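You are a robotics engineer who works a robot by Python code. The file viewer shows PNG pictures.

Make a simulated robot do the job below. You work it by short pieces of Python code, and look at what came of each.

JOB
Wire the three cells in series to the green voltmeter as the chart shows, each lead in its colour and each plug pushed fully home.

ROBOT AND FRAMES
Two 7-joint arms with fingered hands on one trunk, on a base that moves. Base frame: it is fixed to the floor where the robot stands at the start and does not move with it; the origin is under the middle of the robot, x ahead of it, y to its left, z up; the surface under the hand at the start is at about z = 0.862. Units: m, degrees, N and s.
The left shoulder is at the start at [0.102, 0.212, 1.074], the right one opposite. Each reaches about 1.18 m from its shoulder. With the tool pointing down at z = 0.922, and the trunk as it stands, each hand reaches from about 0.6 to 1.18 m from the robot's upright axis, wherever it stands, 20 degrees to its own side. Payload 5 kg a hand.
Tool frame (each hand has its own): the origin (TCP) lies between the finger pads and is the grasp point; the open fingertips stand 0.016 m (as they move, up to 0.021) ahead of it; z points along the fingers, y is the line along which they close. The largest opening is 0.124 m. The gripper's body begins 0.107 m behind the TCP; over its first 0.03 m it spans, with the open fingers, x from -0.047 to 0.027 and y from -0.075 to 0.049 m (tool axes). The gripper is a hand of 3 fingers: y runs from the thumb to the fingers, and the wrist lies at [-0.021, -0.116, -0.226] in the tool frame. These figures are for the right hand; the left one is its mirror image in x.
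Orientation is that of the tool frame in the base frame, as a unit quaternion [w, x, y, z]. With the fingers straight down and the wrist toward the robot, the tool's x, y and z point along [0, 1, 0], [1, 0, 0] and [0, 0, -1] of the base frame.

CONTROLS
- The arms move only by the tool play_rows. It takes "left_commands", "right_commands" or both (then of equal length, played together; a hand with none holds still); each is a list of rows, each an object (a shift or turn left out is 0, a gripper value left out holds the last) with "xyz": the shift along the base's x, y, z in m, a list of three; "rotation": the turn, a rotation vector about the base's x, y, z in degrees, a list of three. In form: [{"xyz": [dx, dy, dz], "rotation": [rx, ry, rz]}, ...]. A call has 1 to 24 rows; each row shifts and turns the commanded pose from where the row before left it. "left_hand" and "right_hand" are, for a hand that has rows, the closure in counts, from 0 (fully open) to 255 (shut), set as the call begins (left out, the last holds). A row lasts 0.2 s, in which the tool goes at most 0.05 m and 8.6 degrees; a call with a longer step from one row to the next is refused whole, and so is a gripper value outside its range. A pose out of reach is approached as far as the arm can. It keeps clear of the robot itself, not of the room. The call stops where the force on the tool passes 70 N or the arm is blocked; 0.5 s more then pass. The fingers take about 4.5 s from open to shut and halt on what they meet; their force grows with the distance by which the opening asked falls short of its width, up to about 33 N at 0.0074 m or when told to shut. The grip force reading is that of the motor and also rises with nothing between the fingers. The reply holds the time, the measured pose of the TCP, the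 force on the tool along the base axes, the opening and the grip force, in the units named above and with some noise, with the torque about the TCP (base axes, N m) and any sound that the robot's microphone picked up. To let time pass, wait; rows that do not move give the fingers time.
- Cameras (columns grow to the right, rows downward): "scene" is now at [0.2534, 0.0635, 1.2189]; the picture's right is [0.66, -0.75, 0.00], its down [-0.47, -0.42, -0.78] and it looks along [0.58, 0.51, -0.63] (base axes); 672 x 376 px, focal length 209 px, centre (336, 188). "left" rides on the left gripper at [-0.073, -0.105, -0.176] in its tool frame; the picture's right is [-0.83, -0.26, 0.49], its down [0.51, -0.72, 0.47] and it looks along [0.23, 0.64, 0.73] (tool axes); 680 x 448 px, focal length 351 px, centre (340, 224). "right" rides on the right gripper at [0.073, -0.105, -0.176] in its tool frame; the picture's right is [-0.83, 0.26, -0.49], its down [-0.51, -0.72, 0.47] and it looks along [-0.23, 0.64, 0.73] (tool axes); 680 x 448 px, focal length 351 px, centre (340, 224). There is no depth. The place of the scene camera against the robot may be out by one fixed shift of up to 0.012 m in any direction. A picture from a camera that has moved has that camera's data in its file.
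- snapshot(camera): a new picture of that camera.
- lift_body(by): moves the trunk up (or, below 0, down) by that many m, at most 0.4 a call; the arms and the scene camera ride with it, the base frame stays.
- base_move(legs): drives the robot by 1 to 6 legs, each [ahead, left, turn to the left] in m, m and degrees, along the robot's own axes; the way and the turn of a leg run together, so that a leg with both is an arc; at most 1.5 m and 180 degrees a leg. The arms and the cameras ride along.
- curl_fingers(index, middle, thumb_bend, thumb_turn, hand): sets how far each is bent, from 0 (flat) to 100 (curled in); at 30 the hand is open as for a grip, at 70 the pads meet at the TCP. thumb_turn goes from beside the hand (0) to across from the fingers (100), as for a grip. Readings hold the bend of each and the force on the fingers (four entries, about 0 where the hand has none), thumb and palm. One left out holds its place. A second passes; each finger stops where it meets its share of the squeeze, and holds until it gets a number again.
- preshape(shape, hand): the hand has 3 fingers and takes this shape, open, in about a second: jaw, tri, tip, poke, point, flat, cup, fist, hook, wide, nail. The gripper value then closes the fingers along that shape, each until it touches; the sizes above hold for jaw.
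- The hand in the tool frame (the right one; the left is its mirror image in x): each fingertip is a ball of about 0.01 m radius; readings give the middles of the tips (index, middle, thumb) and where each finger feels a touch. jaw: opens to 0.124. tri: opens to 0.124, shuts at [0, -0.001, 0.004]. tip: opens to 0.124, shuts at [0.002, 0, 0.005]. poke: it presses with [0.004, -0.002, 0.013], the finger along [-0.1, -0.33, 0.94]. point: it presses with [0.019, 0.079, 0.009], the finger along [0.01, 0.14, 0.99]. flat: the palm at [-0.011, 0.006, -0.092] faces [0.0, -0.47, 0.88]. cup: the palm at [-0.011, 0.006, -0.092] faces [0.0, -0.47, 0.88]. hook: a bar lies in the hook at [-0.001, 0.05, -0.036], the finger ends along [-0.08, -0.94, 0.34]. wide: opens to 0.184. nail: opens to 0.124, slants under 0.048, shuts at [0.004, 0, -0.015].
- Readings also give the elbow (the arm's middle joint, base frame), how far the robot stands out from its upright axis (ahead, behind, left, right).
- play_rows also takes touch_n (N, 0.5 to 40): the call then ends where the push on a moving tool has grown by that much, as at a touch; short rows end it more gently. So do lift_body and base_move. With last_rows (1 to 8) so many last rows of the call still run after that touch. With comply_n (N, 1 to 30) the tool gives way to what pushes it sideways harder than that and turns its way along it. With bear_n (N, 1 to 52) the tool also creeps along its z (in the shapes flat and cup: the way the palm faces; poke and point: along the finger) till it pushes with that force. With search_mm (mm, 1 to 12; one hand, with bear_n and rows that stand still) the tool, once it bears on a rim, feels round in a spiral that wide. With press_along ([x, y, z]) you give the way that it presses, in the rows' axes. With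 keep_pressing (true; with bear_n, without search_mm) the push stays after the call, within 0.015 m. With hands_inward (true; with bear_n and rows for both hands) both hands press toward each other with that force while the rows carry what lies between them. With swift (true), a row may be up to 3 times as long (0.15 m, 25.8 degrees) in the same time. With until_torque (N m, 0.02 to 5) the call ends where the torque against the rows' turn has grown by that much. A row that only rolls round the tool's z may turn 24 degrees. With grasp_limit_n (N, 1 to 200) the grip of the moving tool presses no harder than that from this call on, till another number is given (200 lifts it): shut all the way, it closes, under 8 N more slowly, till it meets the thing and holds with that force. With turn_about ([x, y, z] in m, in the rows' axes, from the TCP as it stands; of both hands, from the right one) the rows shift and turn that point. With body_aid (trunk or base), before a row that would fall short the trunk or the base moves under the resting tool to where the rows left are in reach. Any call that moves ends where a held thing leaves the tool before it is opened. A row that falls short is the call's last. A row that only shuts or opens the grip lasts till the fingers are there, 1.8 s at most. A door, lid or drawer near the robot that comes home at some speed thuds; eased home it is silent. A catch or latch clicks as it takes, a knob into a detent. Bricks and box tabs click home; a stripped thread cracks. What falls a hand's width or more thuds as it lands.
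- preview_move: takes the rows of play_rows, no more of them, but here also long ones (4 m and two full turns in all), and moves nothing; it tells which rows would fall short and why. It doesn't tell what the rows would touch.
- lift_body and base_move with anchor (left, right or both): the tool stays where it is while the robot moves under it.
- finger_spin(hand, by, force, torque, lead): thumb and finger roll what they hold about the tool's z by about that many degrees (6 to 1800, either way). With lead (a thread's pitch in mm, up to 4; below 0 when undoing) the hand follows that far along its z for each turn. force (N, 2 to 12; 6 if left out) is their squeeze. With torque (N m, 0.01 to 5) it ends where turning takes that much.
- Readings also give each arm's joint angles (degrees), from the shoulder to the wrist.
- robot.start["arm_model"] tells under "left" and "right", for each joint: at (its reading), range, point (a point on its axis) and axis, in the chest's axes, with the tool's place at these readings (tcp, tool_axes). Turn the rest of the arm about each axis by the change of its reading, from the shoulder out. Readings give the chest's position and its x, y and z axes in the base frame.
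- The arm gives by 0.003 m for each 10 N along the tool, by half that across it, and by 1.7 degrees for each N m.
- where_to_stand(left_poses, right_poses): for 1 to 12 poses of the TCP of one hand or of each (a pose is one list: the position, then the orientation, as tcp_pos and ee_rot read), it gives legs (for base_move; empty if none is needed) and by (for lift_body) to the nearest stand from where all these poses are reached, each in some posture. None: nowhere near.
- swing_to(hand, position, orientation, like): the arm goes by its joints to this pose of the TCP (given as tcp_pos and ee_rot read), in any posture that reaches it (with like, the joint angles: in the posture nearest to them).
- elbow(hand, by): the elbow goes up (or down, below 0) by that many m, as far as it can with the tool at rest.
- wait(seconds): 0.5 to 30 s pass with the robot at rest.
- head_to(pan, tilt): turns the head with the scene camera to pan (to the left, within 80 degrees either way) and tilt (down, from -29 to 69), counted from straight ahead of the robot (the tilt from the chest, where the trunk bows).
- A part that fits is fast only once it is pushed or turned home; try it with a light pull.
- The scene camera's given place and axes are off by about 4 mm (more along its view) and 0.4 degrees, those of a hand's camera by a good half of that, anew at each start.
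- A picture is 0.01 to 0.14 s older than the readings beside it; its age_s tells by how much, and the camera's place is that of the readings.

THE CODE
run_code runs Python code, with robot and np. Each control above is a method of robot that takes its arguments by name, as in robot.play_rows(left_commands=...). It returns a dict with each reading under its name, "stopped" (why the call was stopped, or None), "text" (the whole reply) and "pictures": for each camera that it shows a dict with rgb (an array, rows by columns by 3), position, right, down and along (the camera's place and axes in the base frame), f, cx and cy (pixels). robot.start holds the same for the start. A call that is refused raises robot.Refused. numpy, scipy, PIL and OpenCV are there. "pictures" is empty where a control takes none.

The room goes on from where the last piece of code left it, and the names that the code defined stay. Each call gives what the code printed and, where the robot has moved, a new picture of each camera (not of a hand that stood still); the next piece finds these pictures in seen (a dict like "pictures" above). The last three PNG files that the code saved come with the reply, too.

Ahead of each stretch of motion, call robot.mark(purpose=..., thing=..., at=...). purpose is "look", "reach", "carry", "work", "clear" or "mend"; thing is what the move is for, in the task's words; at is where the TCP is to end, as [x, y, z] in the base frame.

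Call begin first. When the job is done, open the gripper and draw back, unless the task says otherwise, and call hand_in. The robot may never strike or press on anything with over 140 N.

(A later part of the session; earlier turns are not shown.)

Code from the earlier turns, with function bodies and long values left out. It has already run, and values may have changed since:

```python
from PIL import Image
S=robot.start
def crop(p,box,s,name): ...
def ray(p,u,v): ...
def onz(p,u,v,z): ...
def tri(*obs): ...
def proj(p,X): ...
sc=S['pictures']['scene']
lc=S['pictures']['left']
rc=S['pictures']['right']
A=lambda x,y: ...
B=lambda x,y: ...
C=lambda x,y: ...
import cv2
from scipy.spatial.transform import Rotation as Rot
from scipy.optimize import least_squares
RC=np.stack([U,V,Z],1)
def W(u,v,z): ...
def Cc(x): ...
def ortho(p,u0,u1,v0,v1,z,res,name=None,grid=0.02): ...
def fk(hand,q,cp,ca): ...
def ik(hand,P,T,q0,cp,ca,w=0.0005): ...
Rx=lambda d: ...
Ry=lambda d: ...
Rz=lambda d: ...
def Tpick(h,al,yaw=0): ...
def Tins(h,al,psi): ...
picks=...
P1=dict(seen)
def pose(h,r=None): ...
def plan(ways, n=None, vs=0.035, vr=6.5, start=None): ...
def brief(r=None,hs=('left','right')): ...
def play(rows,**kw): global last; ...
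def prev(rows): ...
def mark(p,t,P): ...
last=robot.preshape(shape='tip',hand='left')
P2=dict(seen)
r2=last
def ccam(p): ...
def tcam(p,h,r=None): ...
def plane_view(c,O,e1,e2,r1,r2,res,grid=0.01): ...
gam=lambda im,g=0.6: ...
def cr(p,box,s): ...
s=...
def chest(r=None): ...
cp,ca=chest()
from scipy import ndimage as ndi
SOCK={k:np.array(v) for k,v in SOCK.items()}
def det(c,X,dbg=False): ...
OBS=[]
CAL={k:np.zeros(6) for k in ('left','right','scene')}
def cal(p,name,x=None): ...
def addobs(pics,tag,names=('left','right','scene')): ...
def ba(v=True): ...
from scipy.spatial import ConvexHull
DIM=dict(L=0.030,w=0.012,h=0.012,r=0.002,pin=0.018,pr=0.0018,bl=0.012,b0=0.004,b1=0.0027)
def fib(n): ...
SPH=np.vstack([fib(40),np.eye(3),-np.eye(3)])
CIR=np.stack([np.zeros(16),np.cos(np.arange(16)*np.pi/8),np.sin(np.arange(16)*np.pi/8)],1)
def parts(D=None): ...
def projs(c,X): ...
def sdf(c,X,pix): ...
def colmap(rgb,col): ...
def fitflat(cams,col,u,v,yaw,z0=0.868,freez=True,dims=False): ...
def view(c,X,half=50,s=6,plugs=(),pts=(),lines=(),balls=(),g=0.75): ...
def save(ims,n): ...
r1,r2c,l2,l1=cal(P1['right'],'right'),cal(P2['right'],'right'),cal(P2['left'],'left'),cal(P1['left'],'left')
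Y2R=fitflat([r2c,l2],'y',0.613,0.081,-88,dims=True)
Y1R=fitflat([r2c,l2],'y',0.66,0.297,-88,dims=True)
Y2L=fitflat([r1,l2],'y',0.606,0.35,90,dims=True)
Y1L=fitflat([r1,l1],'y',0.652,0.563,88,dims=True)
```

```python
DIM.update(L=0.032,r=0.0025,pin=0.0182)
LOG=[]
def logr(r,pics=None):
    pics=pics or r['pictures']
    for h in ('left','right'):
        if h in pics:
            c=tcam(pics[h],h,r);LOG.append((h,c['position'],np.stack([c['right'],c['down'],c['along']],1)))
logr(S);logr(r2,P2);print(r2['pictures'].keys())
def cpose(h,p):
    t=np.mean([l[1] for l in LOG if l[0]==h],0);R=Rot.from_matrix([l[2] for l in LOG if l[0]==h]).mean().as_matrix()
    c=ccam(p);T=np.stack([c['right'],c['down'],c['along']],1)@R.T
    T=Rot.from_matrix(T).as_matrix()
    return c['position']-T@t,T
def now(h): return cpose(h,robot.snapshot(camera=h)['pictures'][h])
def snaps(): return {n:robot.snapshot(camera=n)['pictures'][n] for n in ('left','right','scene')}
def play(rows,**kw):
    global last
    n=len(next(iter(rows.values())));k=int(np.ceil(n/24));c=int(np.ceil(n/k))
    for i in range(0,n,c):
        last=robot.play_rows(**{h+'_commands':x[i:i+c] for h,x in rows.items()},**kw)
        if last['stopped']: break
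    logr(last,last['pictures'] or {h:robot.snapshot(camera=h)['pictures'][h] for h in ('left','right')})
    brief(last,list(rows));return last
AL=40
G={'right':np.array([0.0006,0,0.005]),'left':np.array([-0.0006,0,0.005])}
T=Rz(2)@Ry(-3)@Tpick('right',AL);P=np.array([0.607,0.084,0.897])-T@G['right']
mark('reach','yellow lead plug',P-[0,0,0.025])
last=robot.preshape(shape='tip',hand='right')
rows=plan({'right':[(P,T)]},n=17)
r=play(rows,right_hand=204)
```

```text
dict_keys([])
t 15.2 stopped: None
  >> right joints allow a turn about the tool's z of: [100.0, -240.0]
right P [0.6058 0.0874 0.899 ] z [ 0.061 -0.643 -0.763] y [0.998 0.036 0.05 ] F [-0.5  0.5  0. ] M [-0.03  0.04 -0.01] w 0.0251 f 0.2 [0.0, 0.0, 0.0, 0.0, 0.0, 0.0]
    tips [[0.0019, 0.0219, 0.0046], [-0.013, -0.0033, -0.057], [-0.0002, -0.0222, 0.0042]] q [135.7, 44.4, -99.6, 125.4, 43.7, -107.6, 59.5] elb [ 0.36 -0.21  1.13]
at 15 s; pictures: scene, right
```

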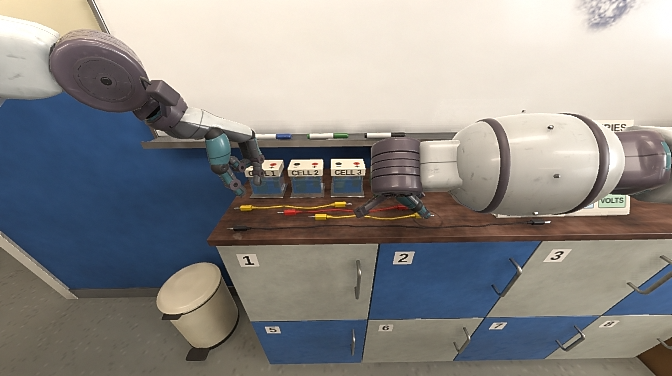

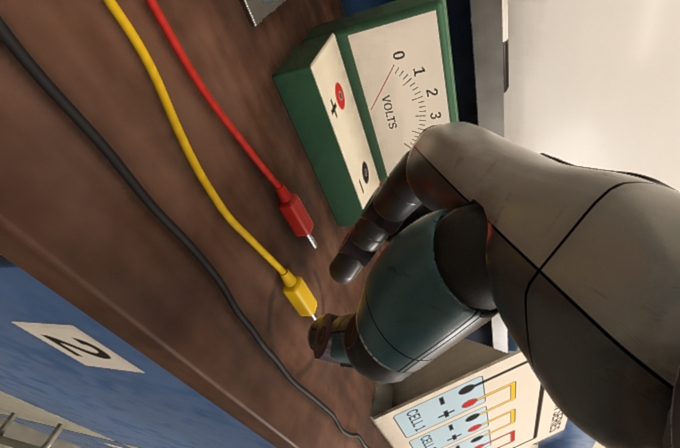

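```python
P3=snaps();addobs(P3,'P3',('right',));ba()
r3=cal(P3['right'],'right');r2c=cal(P2['right'],'right');l3=cal(P3['left'],'left')
Y2R=fitflat([r2c,r3],'y',0.607,0.084,-88)
def tips(h,PT=None,r=None):
    P,T=PT or now(h);return np.array((r or last)[h+'_fingertips'])@T.T+P
tp=tips('right');print(tp,now('right')[0])
save([view(r3,tp[[0,2]].mean(0),70,6,plugs=[Y2R],balls=[(tp[0],0.01),(tp[2],0.01)],g=0.55),view(l3,tp[[0,2]].mean(0),70,6,plugs=[Y2R],balls=[(tp[0],0.01),(tp[2],0.01)])],'a.png')
tl=tips('left');save([view(l3,tl[[0,2]].mean(0),70,6,balls=[(tl[0],0.01),(tl[2],0.01)],g=0.55)],'b.png')
```

```text
P3 right ['v+', 'v-']
left [-0.2  0.4  0.7] [-0.21 -0.2  -0.02] [1.4 1.2 1.3]
right [-0.3 -0.1  0.4] [-0.21  0.09  0.12] [0.9 1.4 1.3]
scene [-3.2  6.4 -8. ] [-0.16 -0.17  0.26] [3.9 4.2 2.1]
c1- [0.7415 0.5525 0.9561] [1.7 1.2 0.9]
c1+ [0.7421 0.4986 0.9561] [1.7 1.1 0.9]
c2- [0.7427 0.4276 0.9561] [1.6 1.  0.9]
c2+ [0.7432 0.3735 0.9561] [1.6 1.  0.9]
c3- [0.7439 0.3025 0.9561] [1.6 1.  0.9]
c3+ [0.7443 0.2486 0.9561] [1.6 1.1 0.9]
v+ [0.7302 0.1608 0.8905] [1.5 0.9 0.8]
v- [0.7309 0.0908 0.8905] [1.6 0.8 0.8]
rms px 0.06 max 0.3 n 27 [0.0007 0.0002 0.001 ]
plug [0.6071 0.0847 0.8676] yaw -88.3  rms 0.117
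[[0.628  0.0871 0.8961]
 [0.599  0.1144 0.9514]
 [0.584  0.0842 0.8955]] [0.6059 0.0878 0.8997]
at 15 s; pictures: a.png, b.png
```

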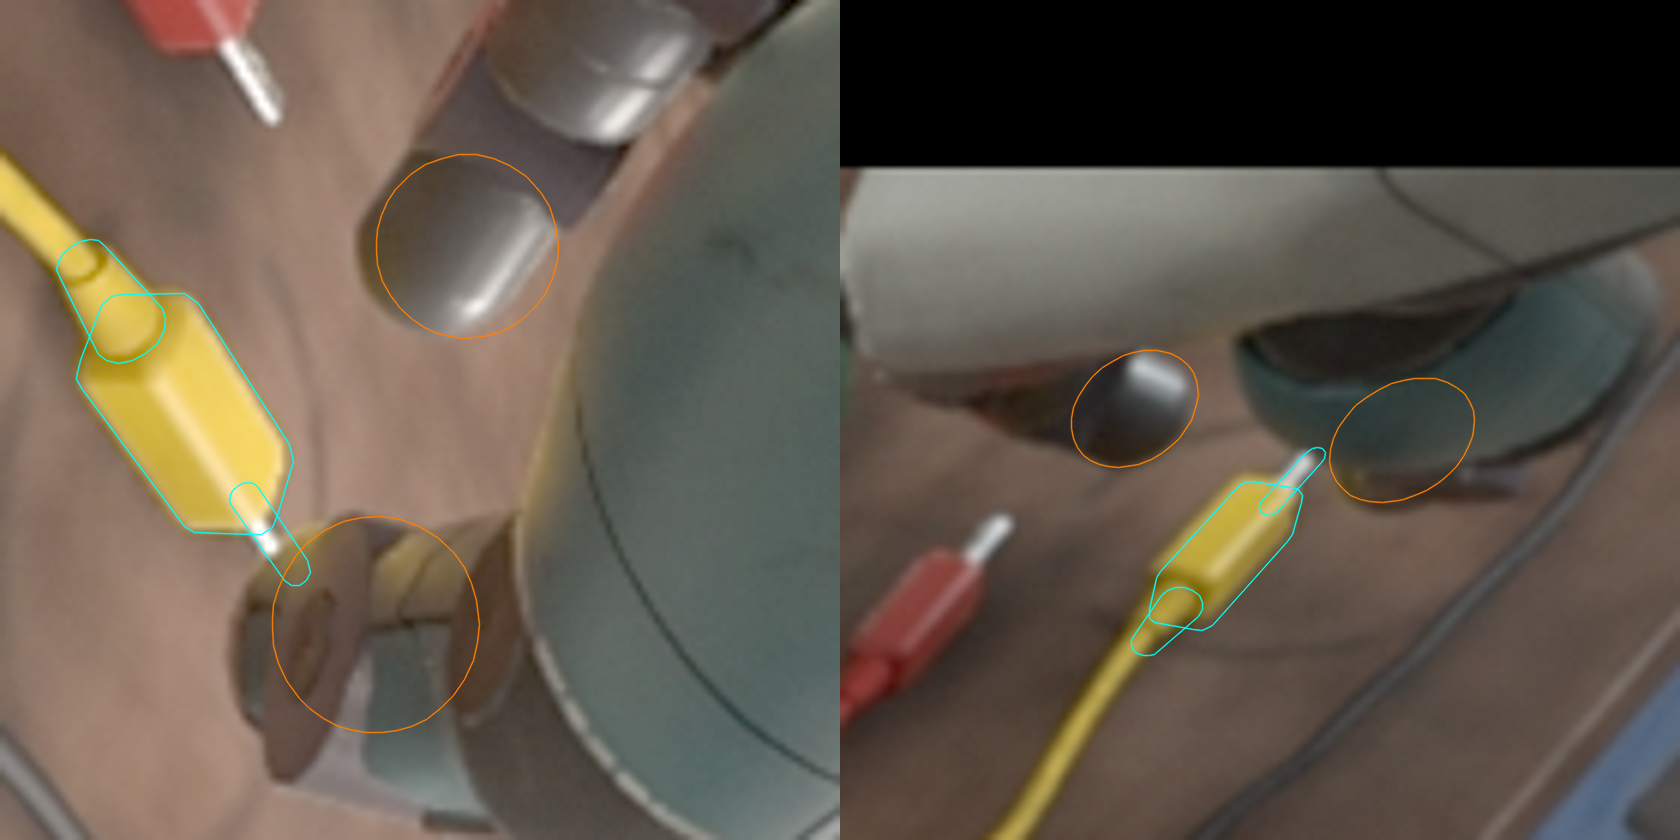

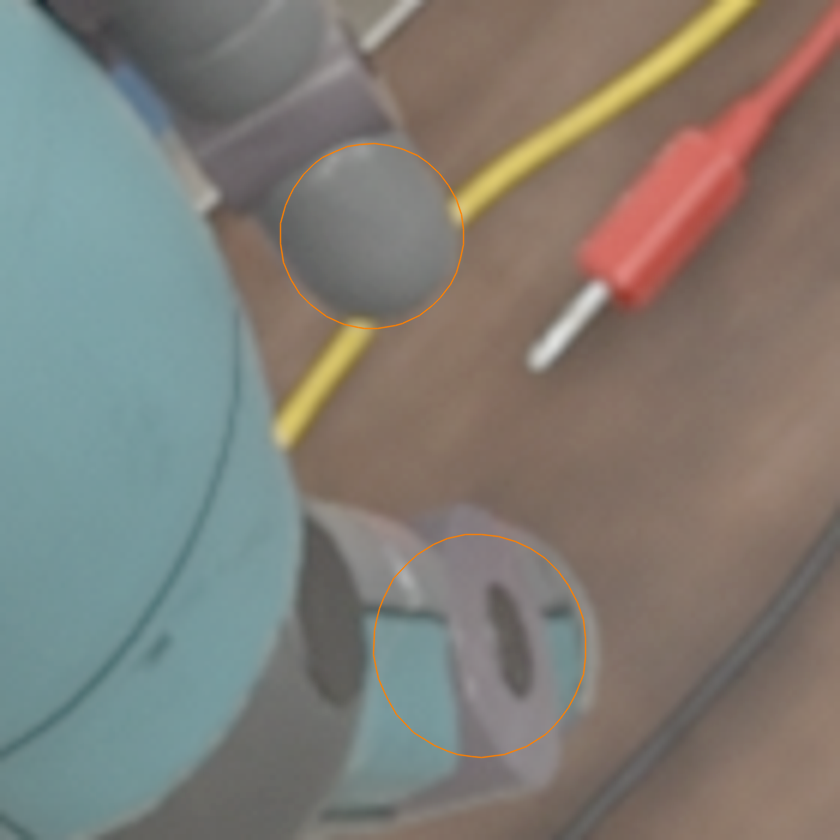

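```python
def lin(h,d,n=1,rot=(0,0,0)): return {h:[{'xyz':(RC@np.array(d,float)/n).tolist(),'rotation':(RC@np.array(rot,float)/n).tolist()} for i in range(n)]}
def cat(*a): return {h:sum([x[h] for x in a],[]) for h in a[0]}
r=play(cat(lin('right',[0.0015,-0.0024,-0.016],2),lin('right',[0,0,-0.014],9)),touch_n=2.5)
print(tips('right'))
```

```text
t 17.5 stopped: stopped in row 8 (right hand): the force on the tool changed by as much as was asked; the commanded pose now lies on the row's line, as far along as the tool got
  >> right_touch: [-, -, [0.0043, -0.027, 0.0161]]
  >> right joints allow a turn about the tool's z of: [100.0, -240.0]
  >> stopped in row 8 (right hand): the force on the tool changed by as much as was asked; the commanded pose now lies on the row's line, as far along as the tool got
right P [0.6055 0.0852 0.879 ] z [ 0.061 -0.643 -0.763] y [0.998 0.036 0.05 ] F [ 0.4 -0.1  1.5] M [-0.01  0.04 -0.01] w 0.0252 f 0.0 [0.0, 0.0, 0.1, 0.0, 1.0, 0.1]
    tips [[0.0019, 0.0219, 0.0046], [-0.013, -0.0033, -0.057], [-0.0008, -0.023, 0.0029]] q [133.9, 44.7, -100.3, 125.2, 41.6, -106.9, 60.0] elb [ 0.36 -0.22  1.12]
[[0.6287 0.0827 0.8756]
 [0.5997 0.11   0.931 ]
 [0.5837 0.0801 0.8764]]
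at 18 s; pictures: scene, right
```

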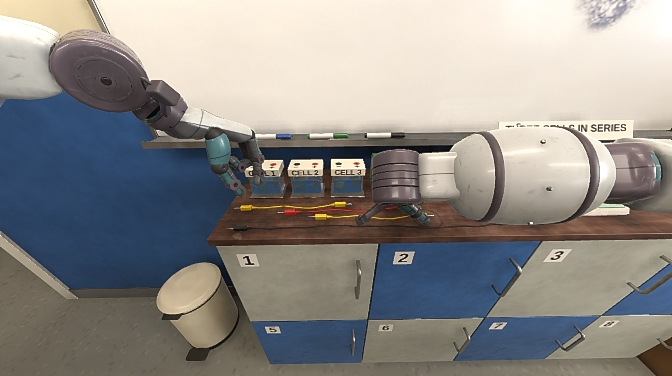

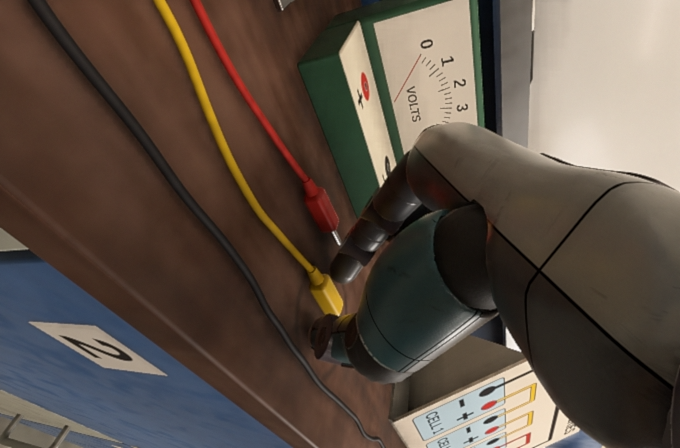

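```python
def avgsnap(n,k=6):
    ps=[robot.snapshot(camera=n)['pictures'][n] for i in range(k)]
    p=dict(ps[-1]);p['rgb']=np.mean([q['rgb'] for q in ps],0).round().astype('uint8');return p
P4={n:avgsnap(n) for n in ('left','right','scene')}
r4=cal(P4['right'],'right');l4=cal(P4['left'],'left');s4=cal(P4['scene'],'scene')
tp=tips('right');P,T=now('right');tc=P+T@np.array([0.0043,-0.027,0.0161]);print(P,tc)
m=tp[[0,2]].mean(0)
save([view(r4,m,60,7,g=0.5,pts=[tc]),view(l4,m,42,10,g=0.5,pts=[tc])],'a.png')
save([view(s4,m,25,16,g=0.6,pts=[tc]),view(l4,m,40,10,g=0.5,plugs=[Y2R],balls=[(tp[0],0.01),(tp[2],0.01)])],'b.png')
s1=cal(P1['scene'],'scene');PT=cpose('right',P1['right']);t1=tips('right',PT,S)
s0=cal(sc,'scene');t0=tips('right',cpose('right',rc),S);t00=tips('left',cpose('left',lc),S)
save([view(s1,t1[2],20,14,balls=[(t1[2],0.01)]),view(s0,t0[2],20,14,balls=[(t0[2],0.01)]),view(s0,t00[2],20,14,balls=[(t00[2],0.01)])],'c.png')
```

```text
[0.6065 0.0834 0.8793] [0.5806 0.0754 0.8629]
at 18 s; pictures: a.png, b.png, c.png
```

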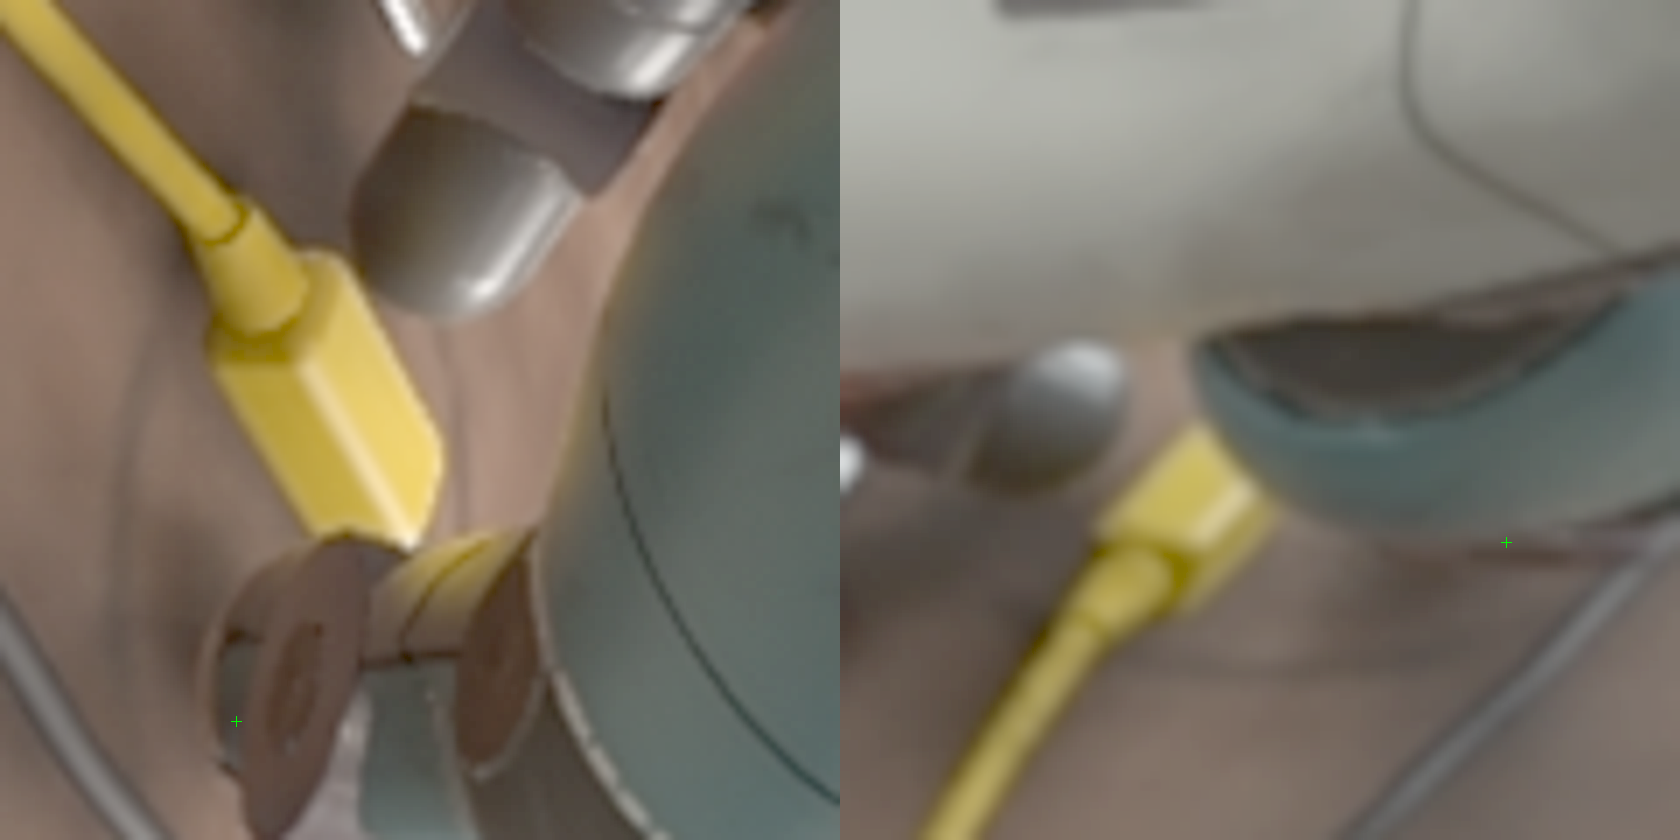

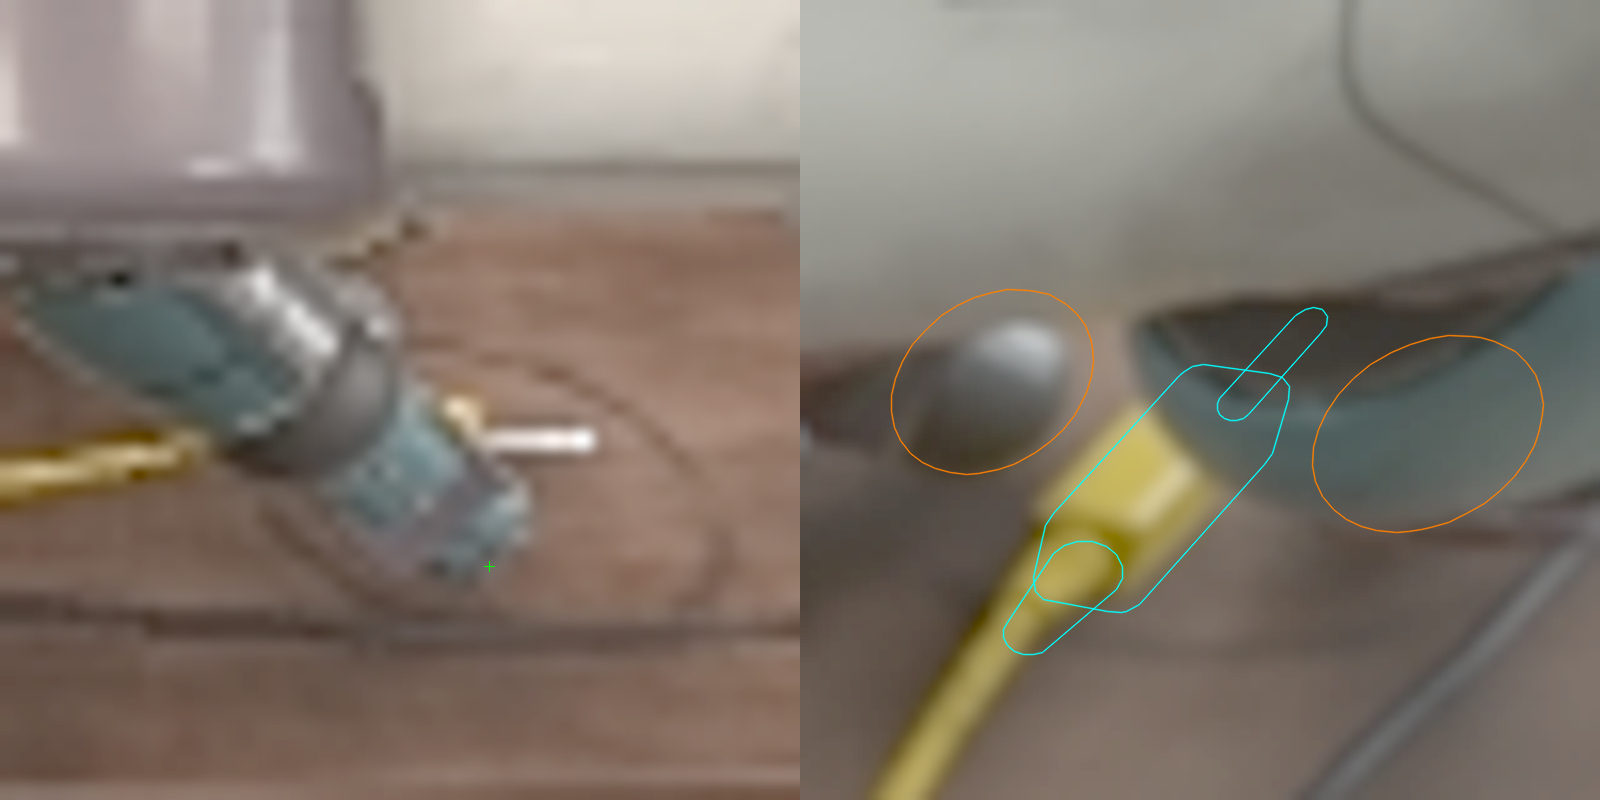

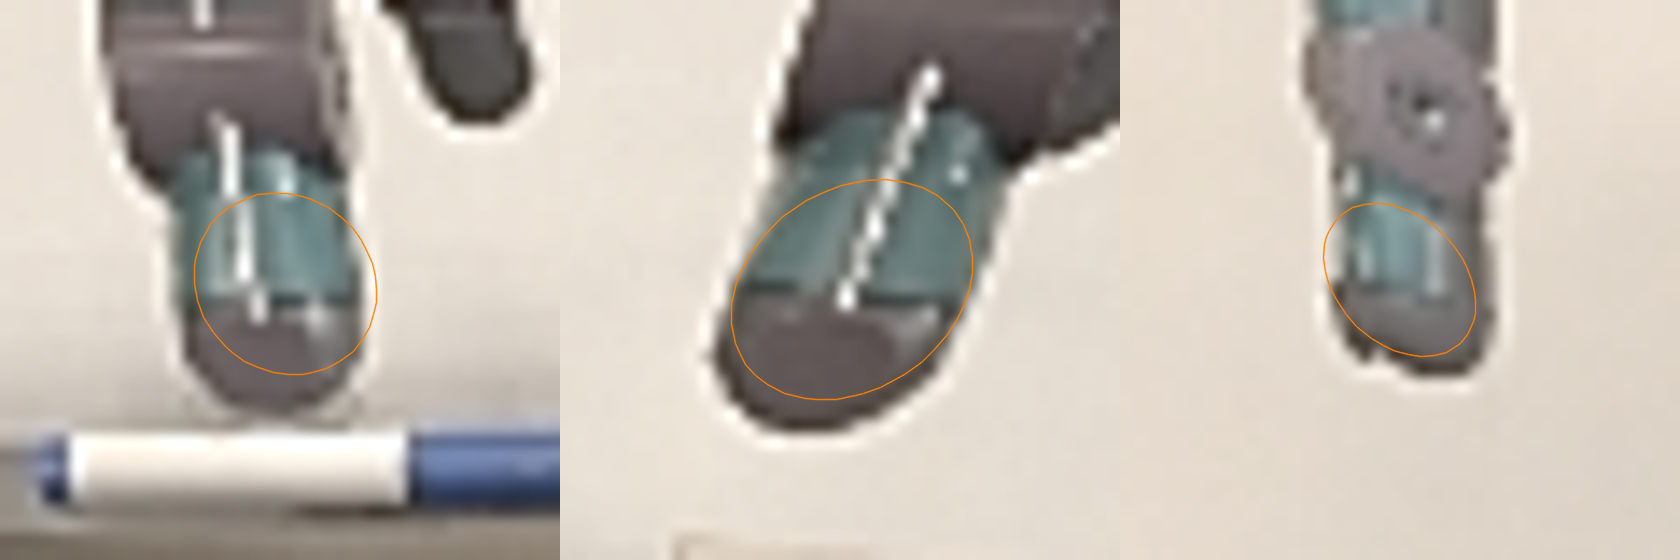

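```python
mark('reach','yellow lead plug',now('right')[0]-[0,0,0.002])
r=play(lin('right',[0.0005,0.001,-0.0022],2,rot=(0,3,0)))
print(tips('right'))
r=play(lin('right',[0,0,0],8),right_hand=255,grasp_limit_n=8,bear_n=3,press_along=[0,0,-1])
print(tips('right'))
P5={n:avgsnap(n,3) for n in ('left','right','scene')}
m=tips('right')[[0,2]].mean(0)
save([view(cal(P5['right'],'right'),m,60,7,g=0.5),view(cal(P5['left'],'left'),m,42,10,g=0.5)],'a.png')
```

```text
t 18.4 stopped: None
  >> right_touch: [[0.0052, 0.025, 0.0165], -, -]
  >> right joints allow a turn about the tool's z of: [100.0, -230.0]
right P [0.6061 0.0851 0.879 ] z [ 0.021 -0.645 -0.764] y [1.    0.031 0.001] F [ 1.  -0.6  5.1] M [-0.05 -0.13 -0.07] w 0.0259 f 0.0 [5.4, 0.0, 0.0, 0.1, 0.0, 0.0]
    tips [[0.0019, 0.0219, 0.0046], [-0.013, -0.0033, -0.057], [-0.0001, -0.0231, 0.004]] q [133.8, 44.2, -99.6, 123.8, 44.3, -106.8, 58.2] elb [ 0.37 -0.21  1.12]
[[0.6282 0.0843 0.8748]
 [0.6021 0.1119 0.9315]
 [0.5833 0.0817 0.8766]]
t 21.1 stopped: None
  >> left_mean force: [-0.06, 0.2, -0.16]
  >> right_mean force: [0.83, 0.0, 2.79]
  >> right_touch: [[0.0038, 0.0102, 0.0098], -, [0.0019, -0.0051, 0.0044]]
  >> right joints allow a turn about the tool's z of: [100.0, -230.0]
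right P [0.6085 0.0859 0.8779] z [ 0.021 -0.644 -0.765] y [ 0.999  0.035 -0.002] F [ 0.7 -1.   3.5] M [-0.03 -0.09 -0.02] w 0.0101 f 7.8 [10.1, 0.0, 0.0, 0.1, 6.6, 0.0]
    tips [[0.0025, 0.0146, 0.0056], [-0.0118, -0.003, -0.0709], [-0.0001, -0.013, 0.0035]] q [133.8, 44.3, -99.5, 123.8, 44.4, -106.8, 58.1] elb [ 0.37 -0.21  1.12]
[[0.6218 0.0846 0.8741]
 [0.603  0.1223 0.9418]
 [0.5943 0.083  0.8774]]
at 21 s; pictures: scene, right, a.png
```

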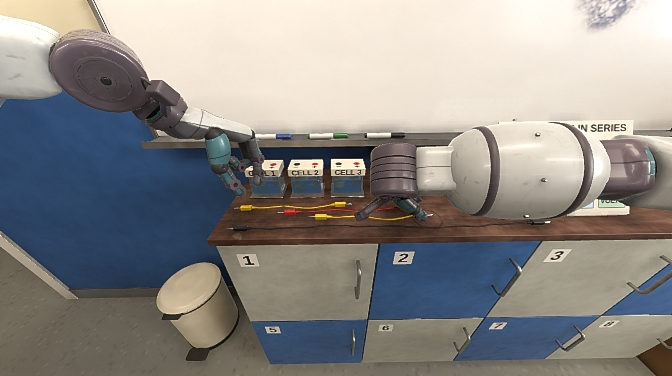

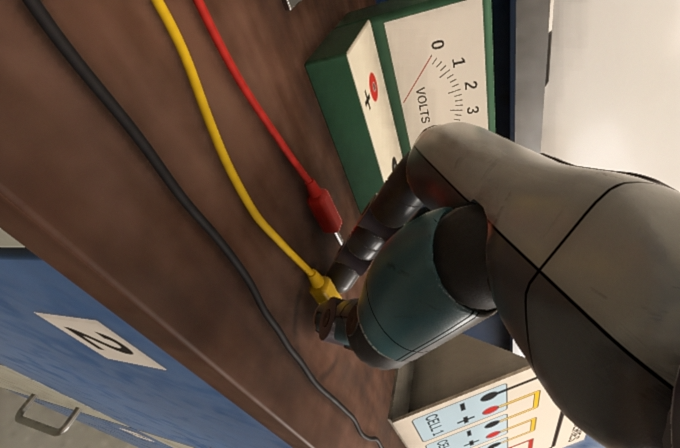

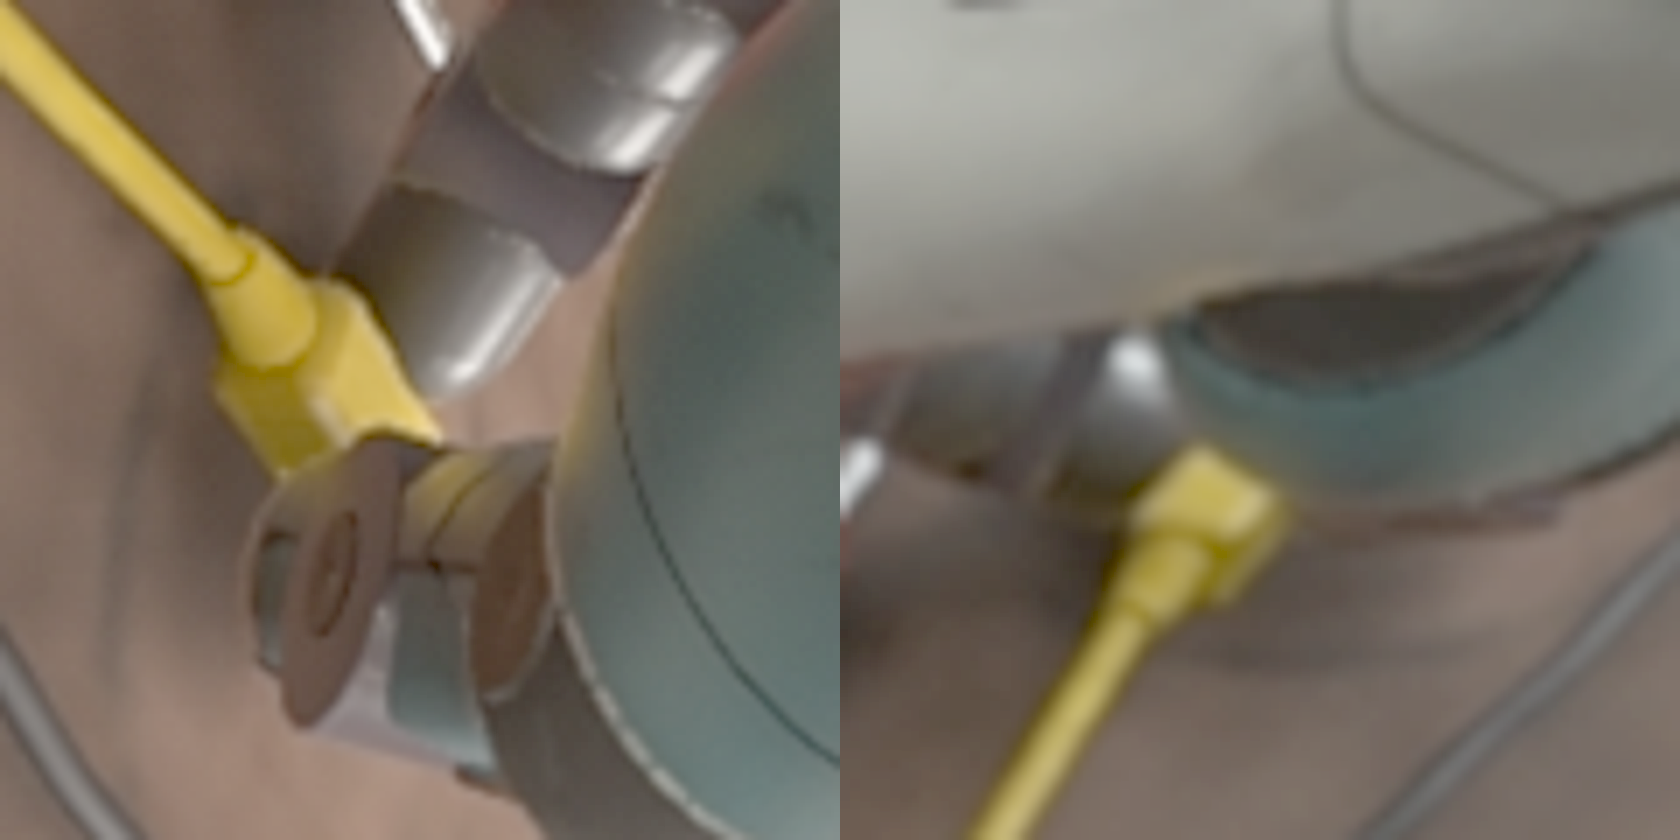

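```python
mark('carry','yellow lead plug',now('right')[0]+[0,0,0.016])
r=play(cat(lin('right',[0,0,0],3),lin('right',[0,0,0.016],3)),right_hand=255,grasp_limit_n=18)
print(tips('right'))
P6={n:avgsnap(n,3) for n in ('left','right','scene')}
m=tips('right')[[0,2]].mean(0)
save([view(cal(P6['right'],'right'),m,50,6,g=0.5),view(cal(P6['left'],'left'),m,37,8,g=0.5)[:592].repeat(1,0) if 0 else view(cal(P6['left'],'left'),m,30,10,g=0.5),view(cal(P6['scene'],'scene'),m,25,12,g=0.6)],'a.png')
```

```text
t 22.7 stopped: None
  >> right_touch: [[0.003, 0.0077, 0.0055], -, [0.0013, -0.0048, 0.0056]]
  >> right joints allow a turn about the tool's z of: [100.0, -230.0]
right P [0.6065 0.0855 0.8937] z [ 0.022 -0.641 -0.767] y [ 0.999  0.035 -0.001] F [ 0.3 -0.  -0.4] M [-0.01  0.01  0.05] w 0.0066 f 8.1 [6.8, 0.1, 0.0, 0.0, 6.6, 0.0]
    tips [[0.0031, 0.0137, 0.0055], [-0.0134, -0.0029, -0.0721], [0.0012, -0.0135, 0.0026]] q [134.6, 44.5, -98.3, 123.8, 45.6, -107.3, 57.0] elb [ 0.36 -0.22  1.12]
[[0.6202 0.0843 0.8874]
 [0.6025 0.121  0.9575]
 [0.593  0.0838 0.8909]]
at 23 s; pictures: scene, right, a.png
```

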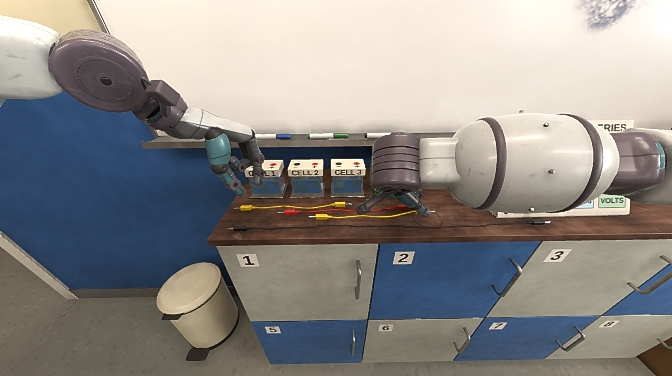

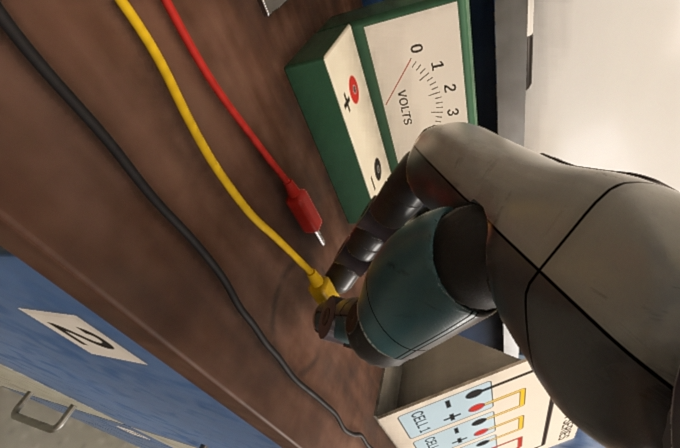

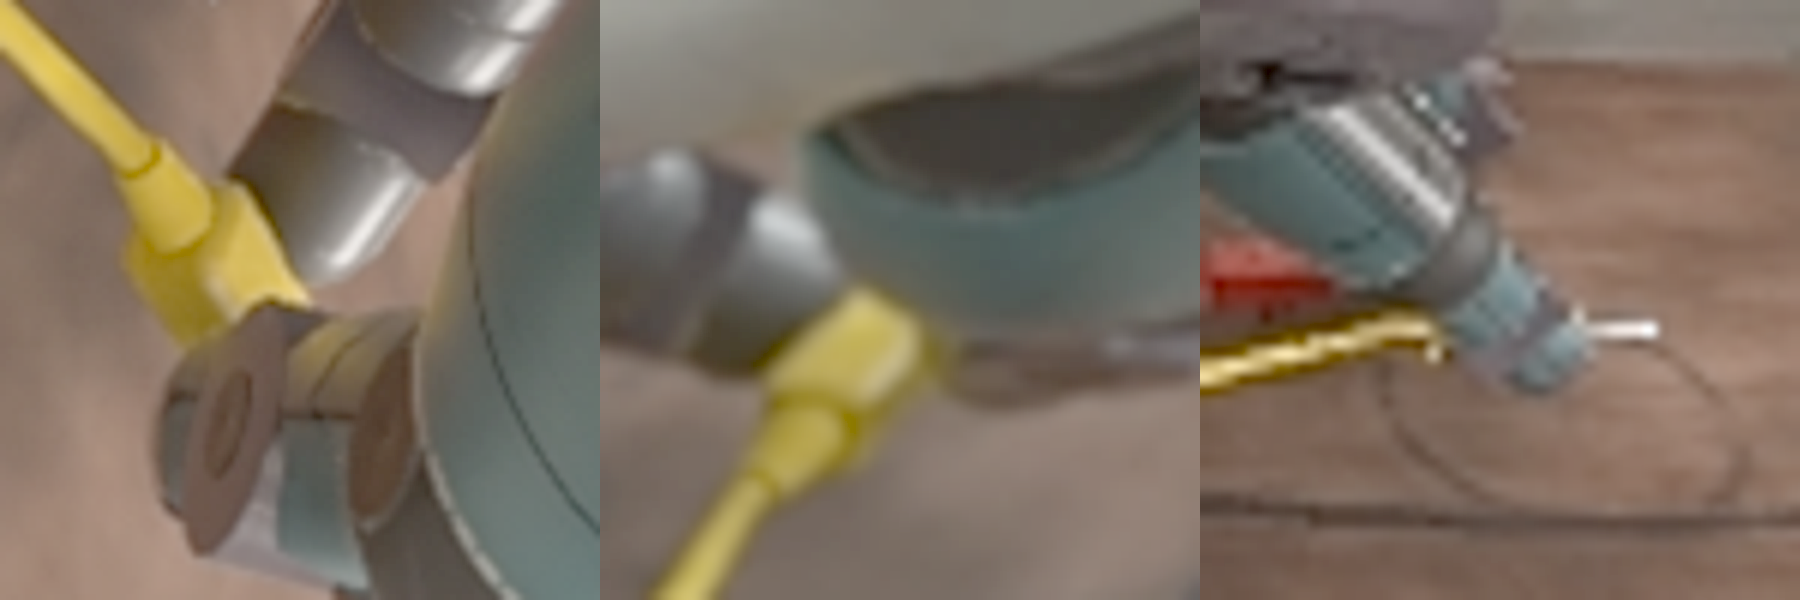

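```python
G={'right':np.array([0.002,0,0.005]),'left':np.array([-0.002,0,0.005])}
T=Tpick('right',-30);P=np.array([0.605,0.11,0.912])-T@G['right']
mark('carry','yellow lead plug',P)
rows=plan({'right':[(P,T)]},start={'right':now('right')});x=prev(rows)
r=play(rows)
print(tips('right'))
P7={n:avgsnap(n,3) for n in ('left','right','scene')}
m=tips('right')[[0,2]].mean(0)
save([view(cal(P7['right'],'right'),m,50,6,g=0.5),view(cal(P7['left'],'left'),m,30,10,g=0.5),view(cal(P7['scene'],'scene'),m,25,12,g=0.6)],'a.png')
Image.fromarray(P7['left']['rgb']).save('b.png')
```

```text
12 rows: every row is in reach
right fingertips at the last pose, as now bent (base frame): [[0.543, 0.317, 0.912], [0.545, 0.262, 0.972], [0.519, 0.305, 0.914]]
t 25.6 stopped: None
  >> right_touch: [[0.0034, 0.0064, 0.0061], -, [0.0029, -0.0048, 0.0045]]
  >> right joints allow a turn about the tool's z of: [120.0, -220.0]
right P [0.606  0.1056 0.9176] z [ 0.002  0.502 -0.865] y [1.    0.002 0.004] F [ 0.3 -0.5  0.2] M [-0.02  0.03 -0.02] w 0.0081 f 8.4 [8.9, 0.0, 0.0, 0.1, 8.6, 0.0]
    tips [[0.0033, 0.0141, 0.0045], [-0.0122, -0.0024, -0.0712], [0.0012, -0.0135, 0.0026]] q [121.2, 71.4, -79.6, 122.9, 75.2, -51.2, 66.2] elb [ 0.18 -0.34  1.06]
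[[0.6203 0.1108 0.9131]
 [0.6038 0.0595 0.9708]
 [0.5927 0.1081 0.9136]]
at 26 s; pictures: scene, right, a.png, b.png
```

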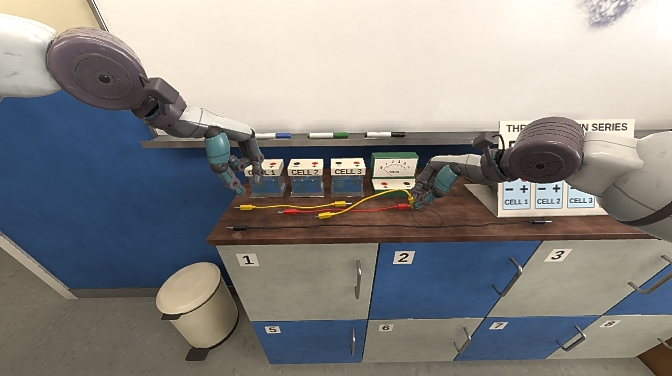

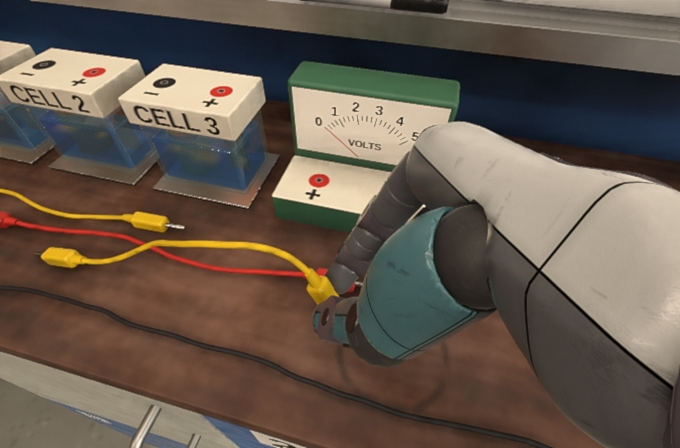

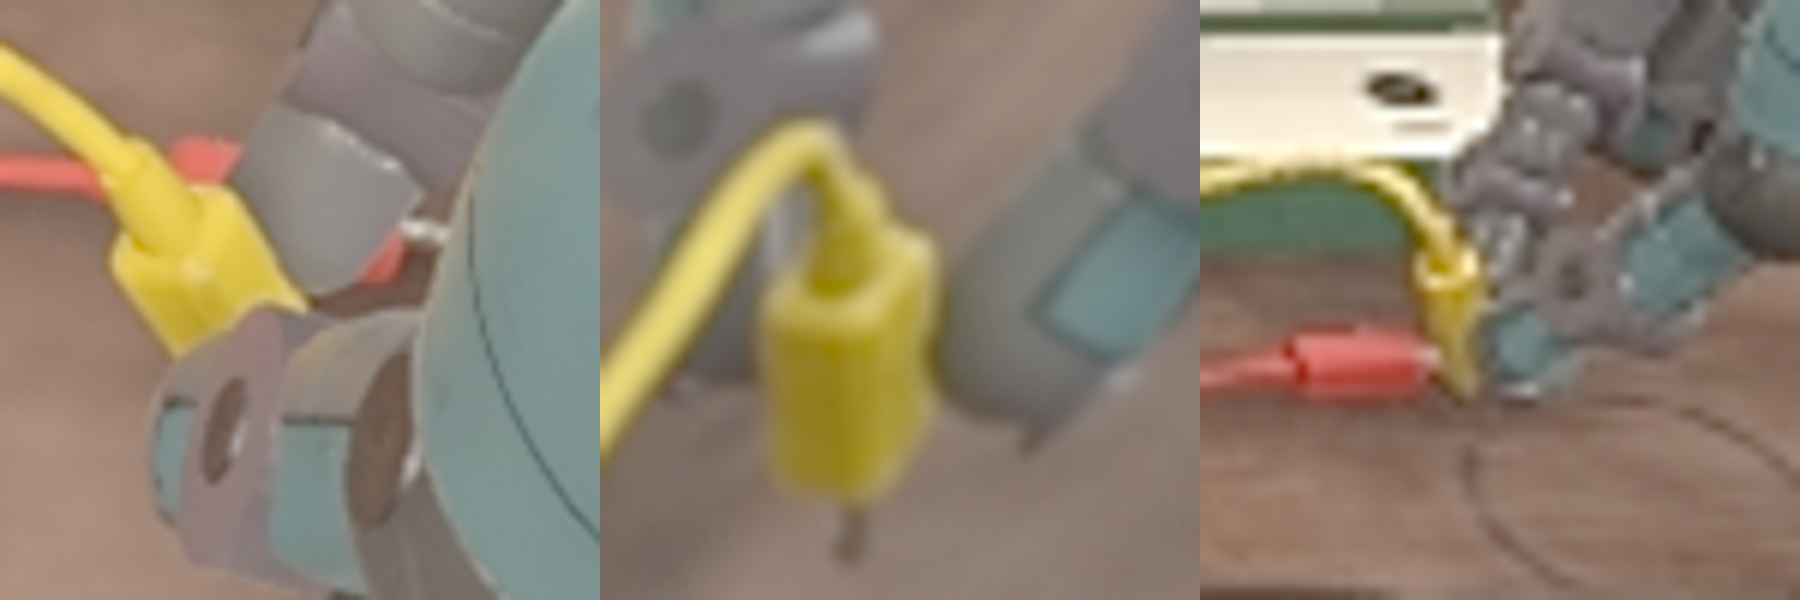

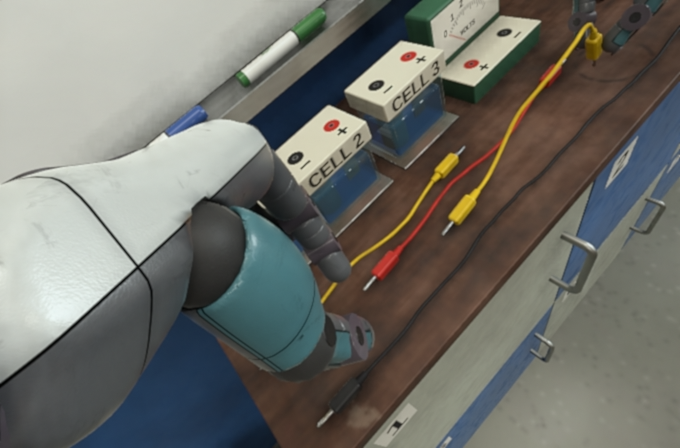

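```python
addobs(P7,'P7',('right',));ba(False)
r7=cal(P7['right'],'right');l7=cal(P7['left'],'left')
X,e=tri((r7,62,258),(l7,462,209));print(X,e)
Y2L=fitflat([r7,l7],'y',X[0],X[1],92,z0=X[2])
save([view(r7,Y2L[0],40,8,plugs=[Y2L]),view(l7,Y2L[0],40,8,plugs=[Y2L])],'a.png')
yaw=np.degrees(np.arctan2(Y2L[1][1,0],Y2L[1][0,0]))-90
cp,ca=chest()
T=Rz(yaw)@Ry(-1.5)@Tpick('left',25);P=Y2L[0]+[-0.02,0.02,0.09]
q0=np.array(last['left_joint angles'])
q,e,mg=ik('left',P,T,np.array([138,25,-100,115,55,-100,70.]),cp,ca);print(q,e,mg)
for s in np.linspace(0,1,9):
    p,t,pts=fk('left',q0+(q-q0)*s,cp,ca);print(p.round(3),t[:,2].round(2),pts[3].round(2),pts[5].round(2))
```

```text
P7 right ['c2-', 'c2+', 'c3-', 'c3+', 'v+']
rms px 0.07 max 0.23 n 32 [0.0006 0.     0.0012]
[0.6043 0.3411 0.8717] [0.0011, 0.0011]
plug [0.6052 0.3407 0.8698] yaw 95.2  rms 0.163
[ 149.8084   27.4816 -102.1083  117.9451   69.0528 -103.335    82.9964] 0.00039051571996271946 11.66495615581266
[0.559 0.499 1.001] [-0.08 -0.16 -0.98] [0.17 0.91 1.3 ] [0.48 0.6  1.22]
[0.55  0.634 1.002] [-0.05 -0.23 -0.97] [0.08 0.96 1.25] [0.45 0.72 1.22]
[0.531 0.698 0.966] [-0.06 -0.35 -0.93] [0.04 0.99 1.16] [0.43 0.79 1.18]
[0.53  0.685 0.916] [-0.12 -0.47 -0.87] [0.05 1.   1.06] [0.44 0.79 1.13]
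[0.544 0.612 0.882] [-0.22 -0.51 -0.83] [0.12 0.98 0.99] [0.48 0.74 1.09]
[0.559 0.512 0.875] [-0.32 -0.43 -0.84] [0.22 0.94 0.97] [0.52 0.63 1.1 ]
[0.563 0.422 0.887] [-0.34 -0.23 -0.91] [0.33 0.87 1.02] [0.53 0.5  1.13]
[0.568 0.368 0.912] [-0.23  0.08 -0.97] [0.4  0.8  1.11] [0.51 0.37 1.16]
[0.585 0.361 0.96 ] [-0.01  0.42 -0.91] [0.41 0.71 1.24] [0.47 0.27 1.17]
at 26 s; pictures: a.png
```

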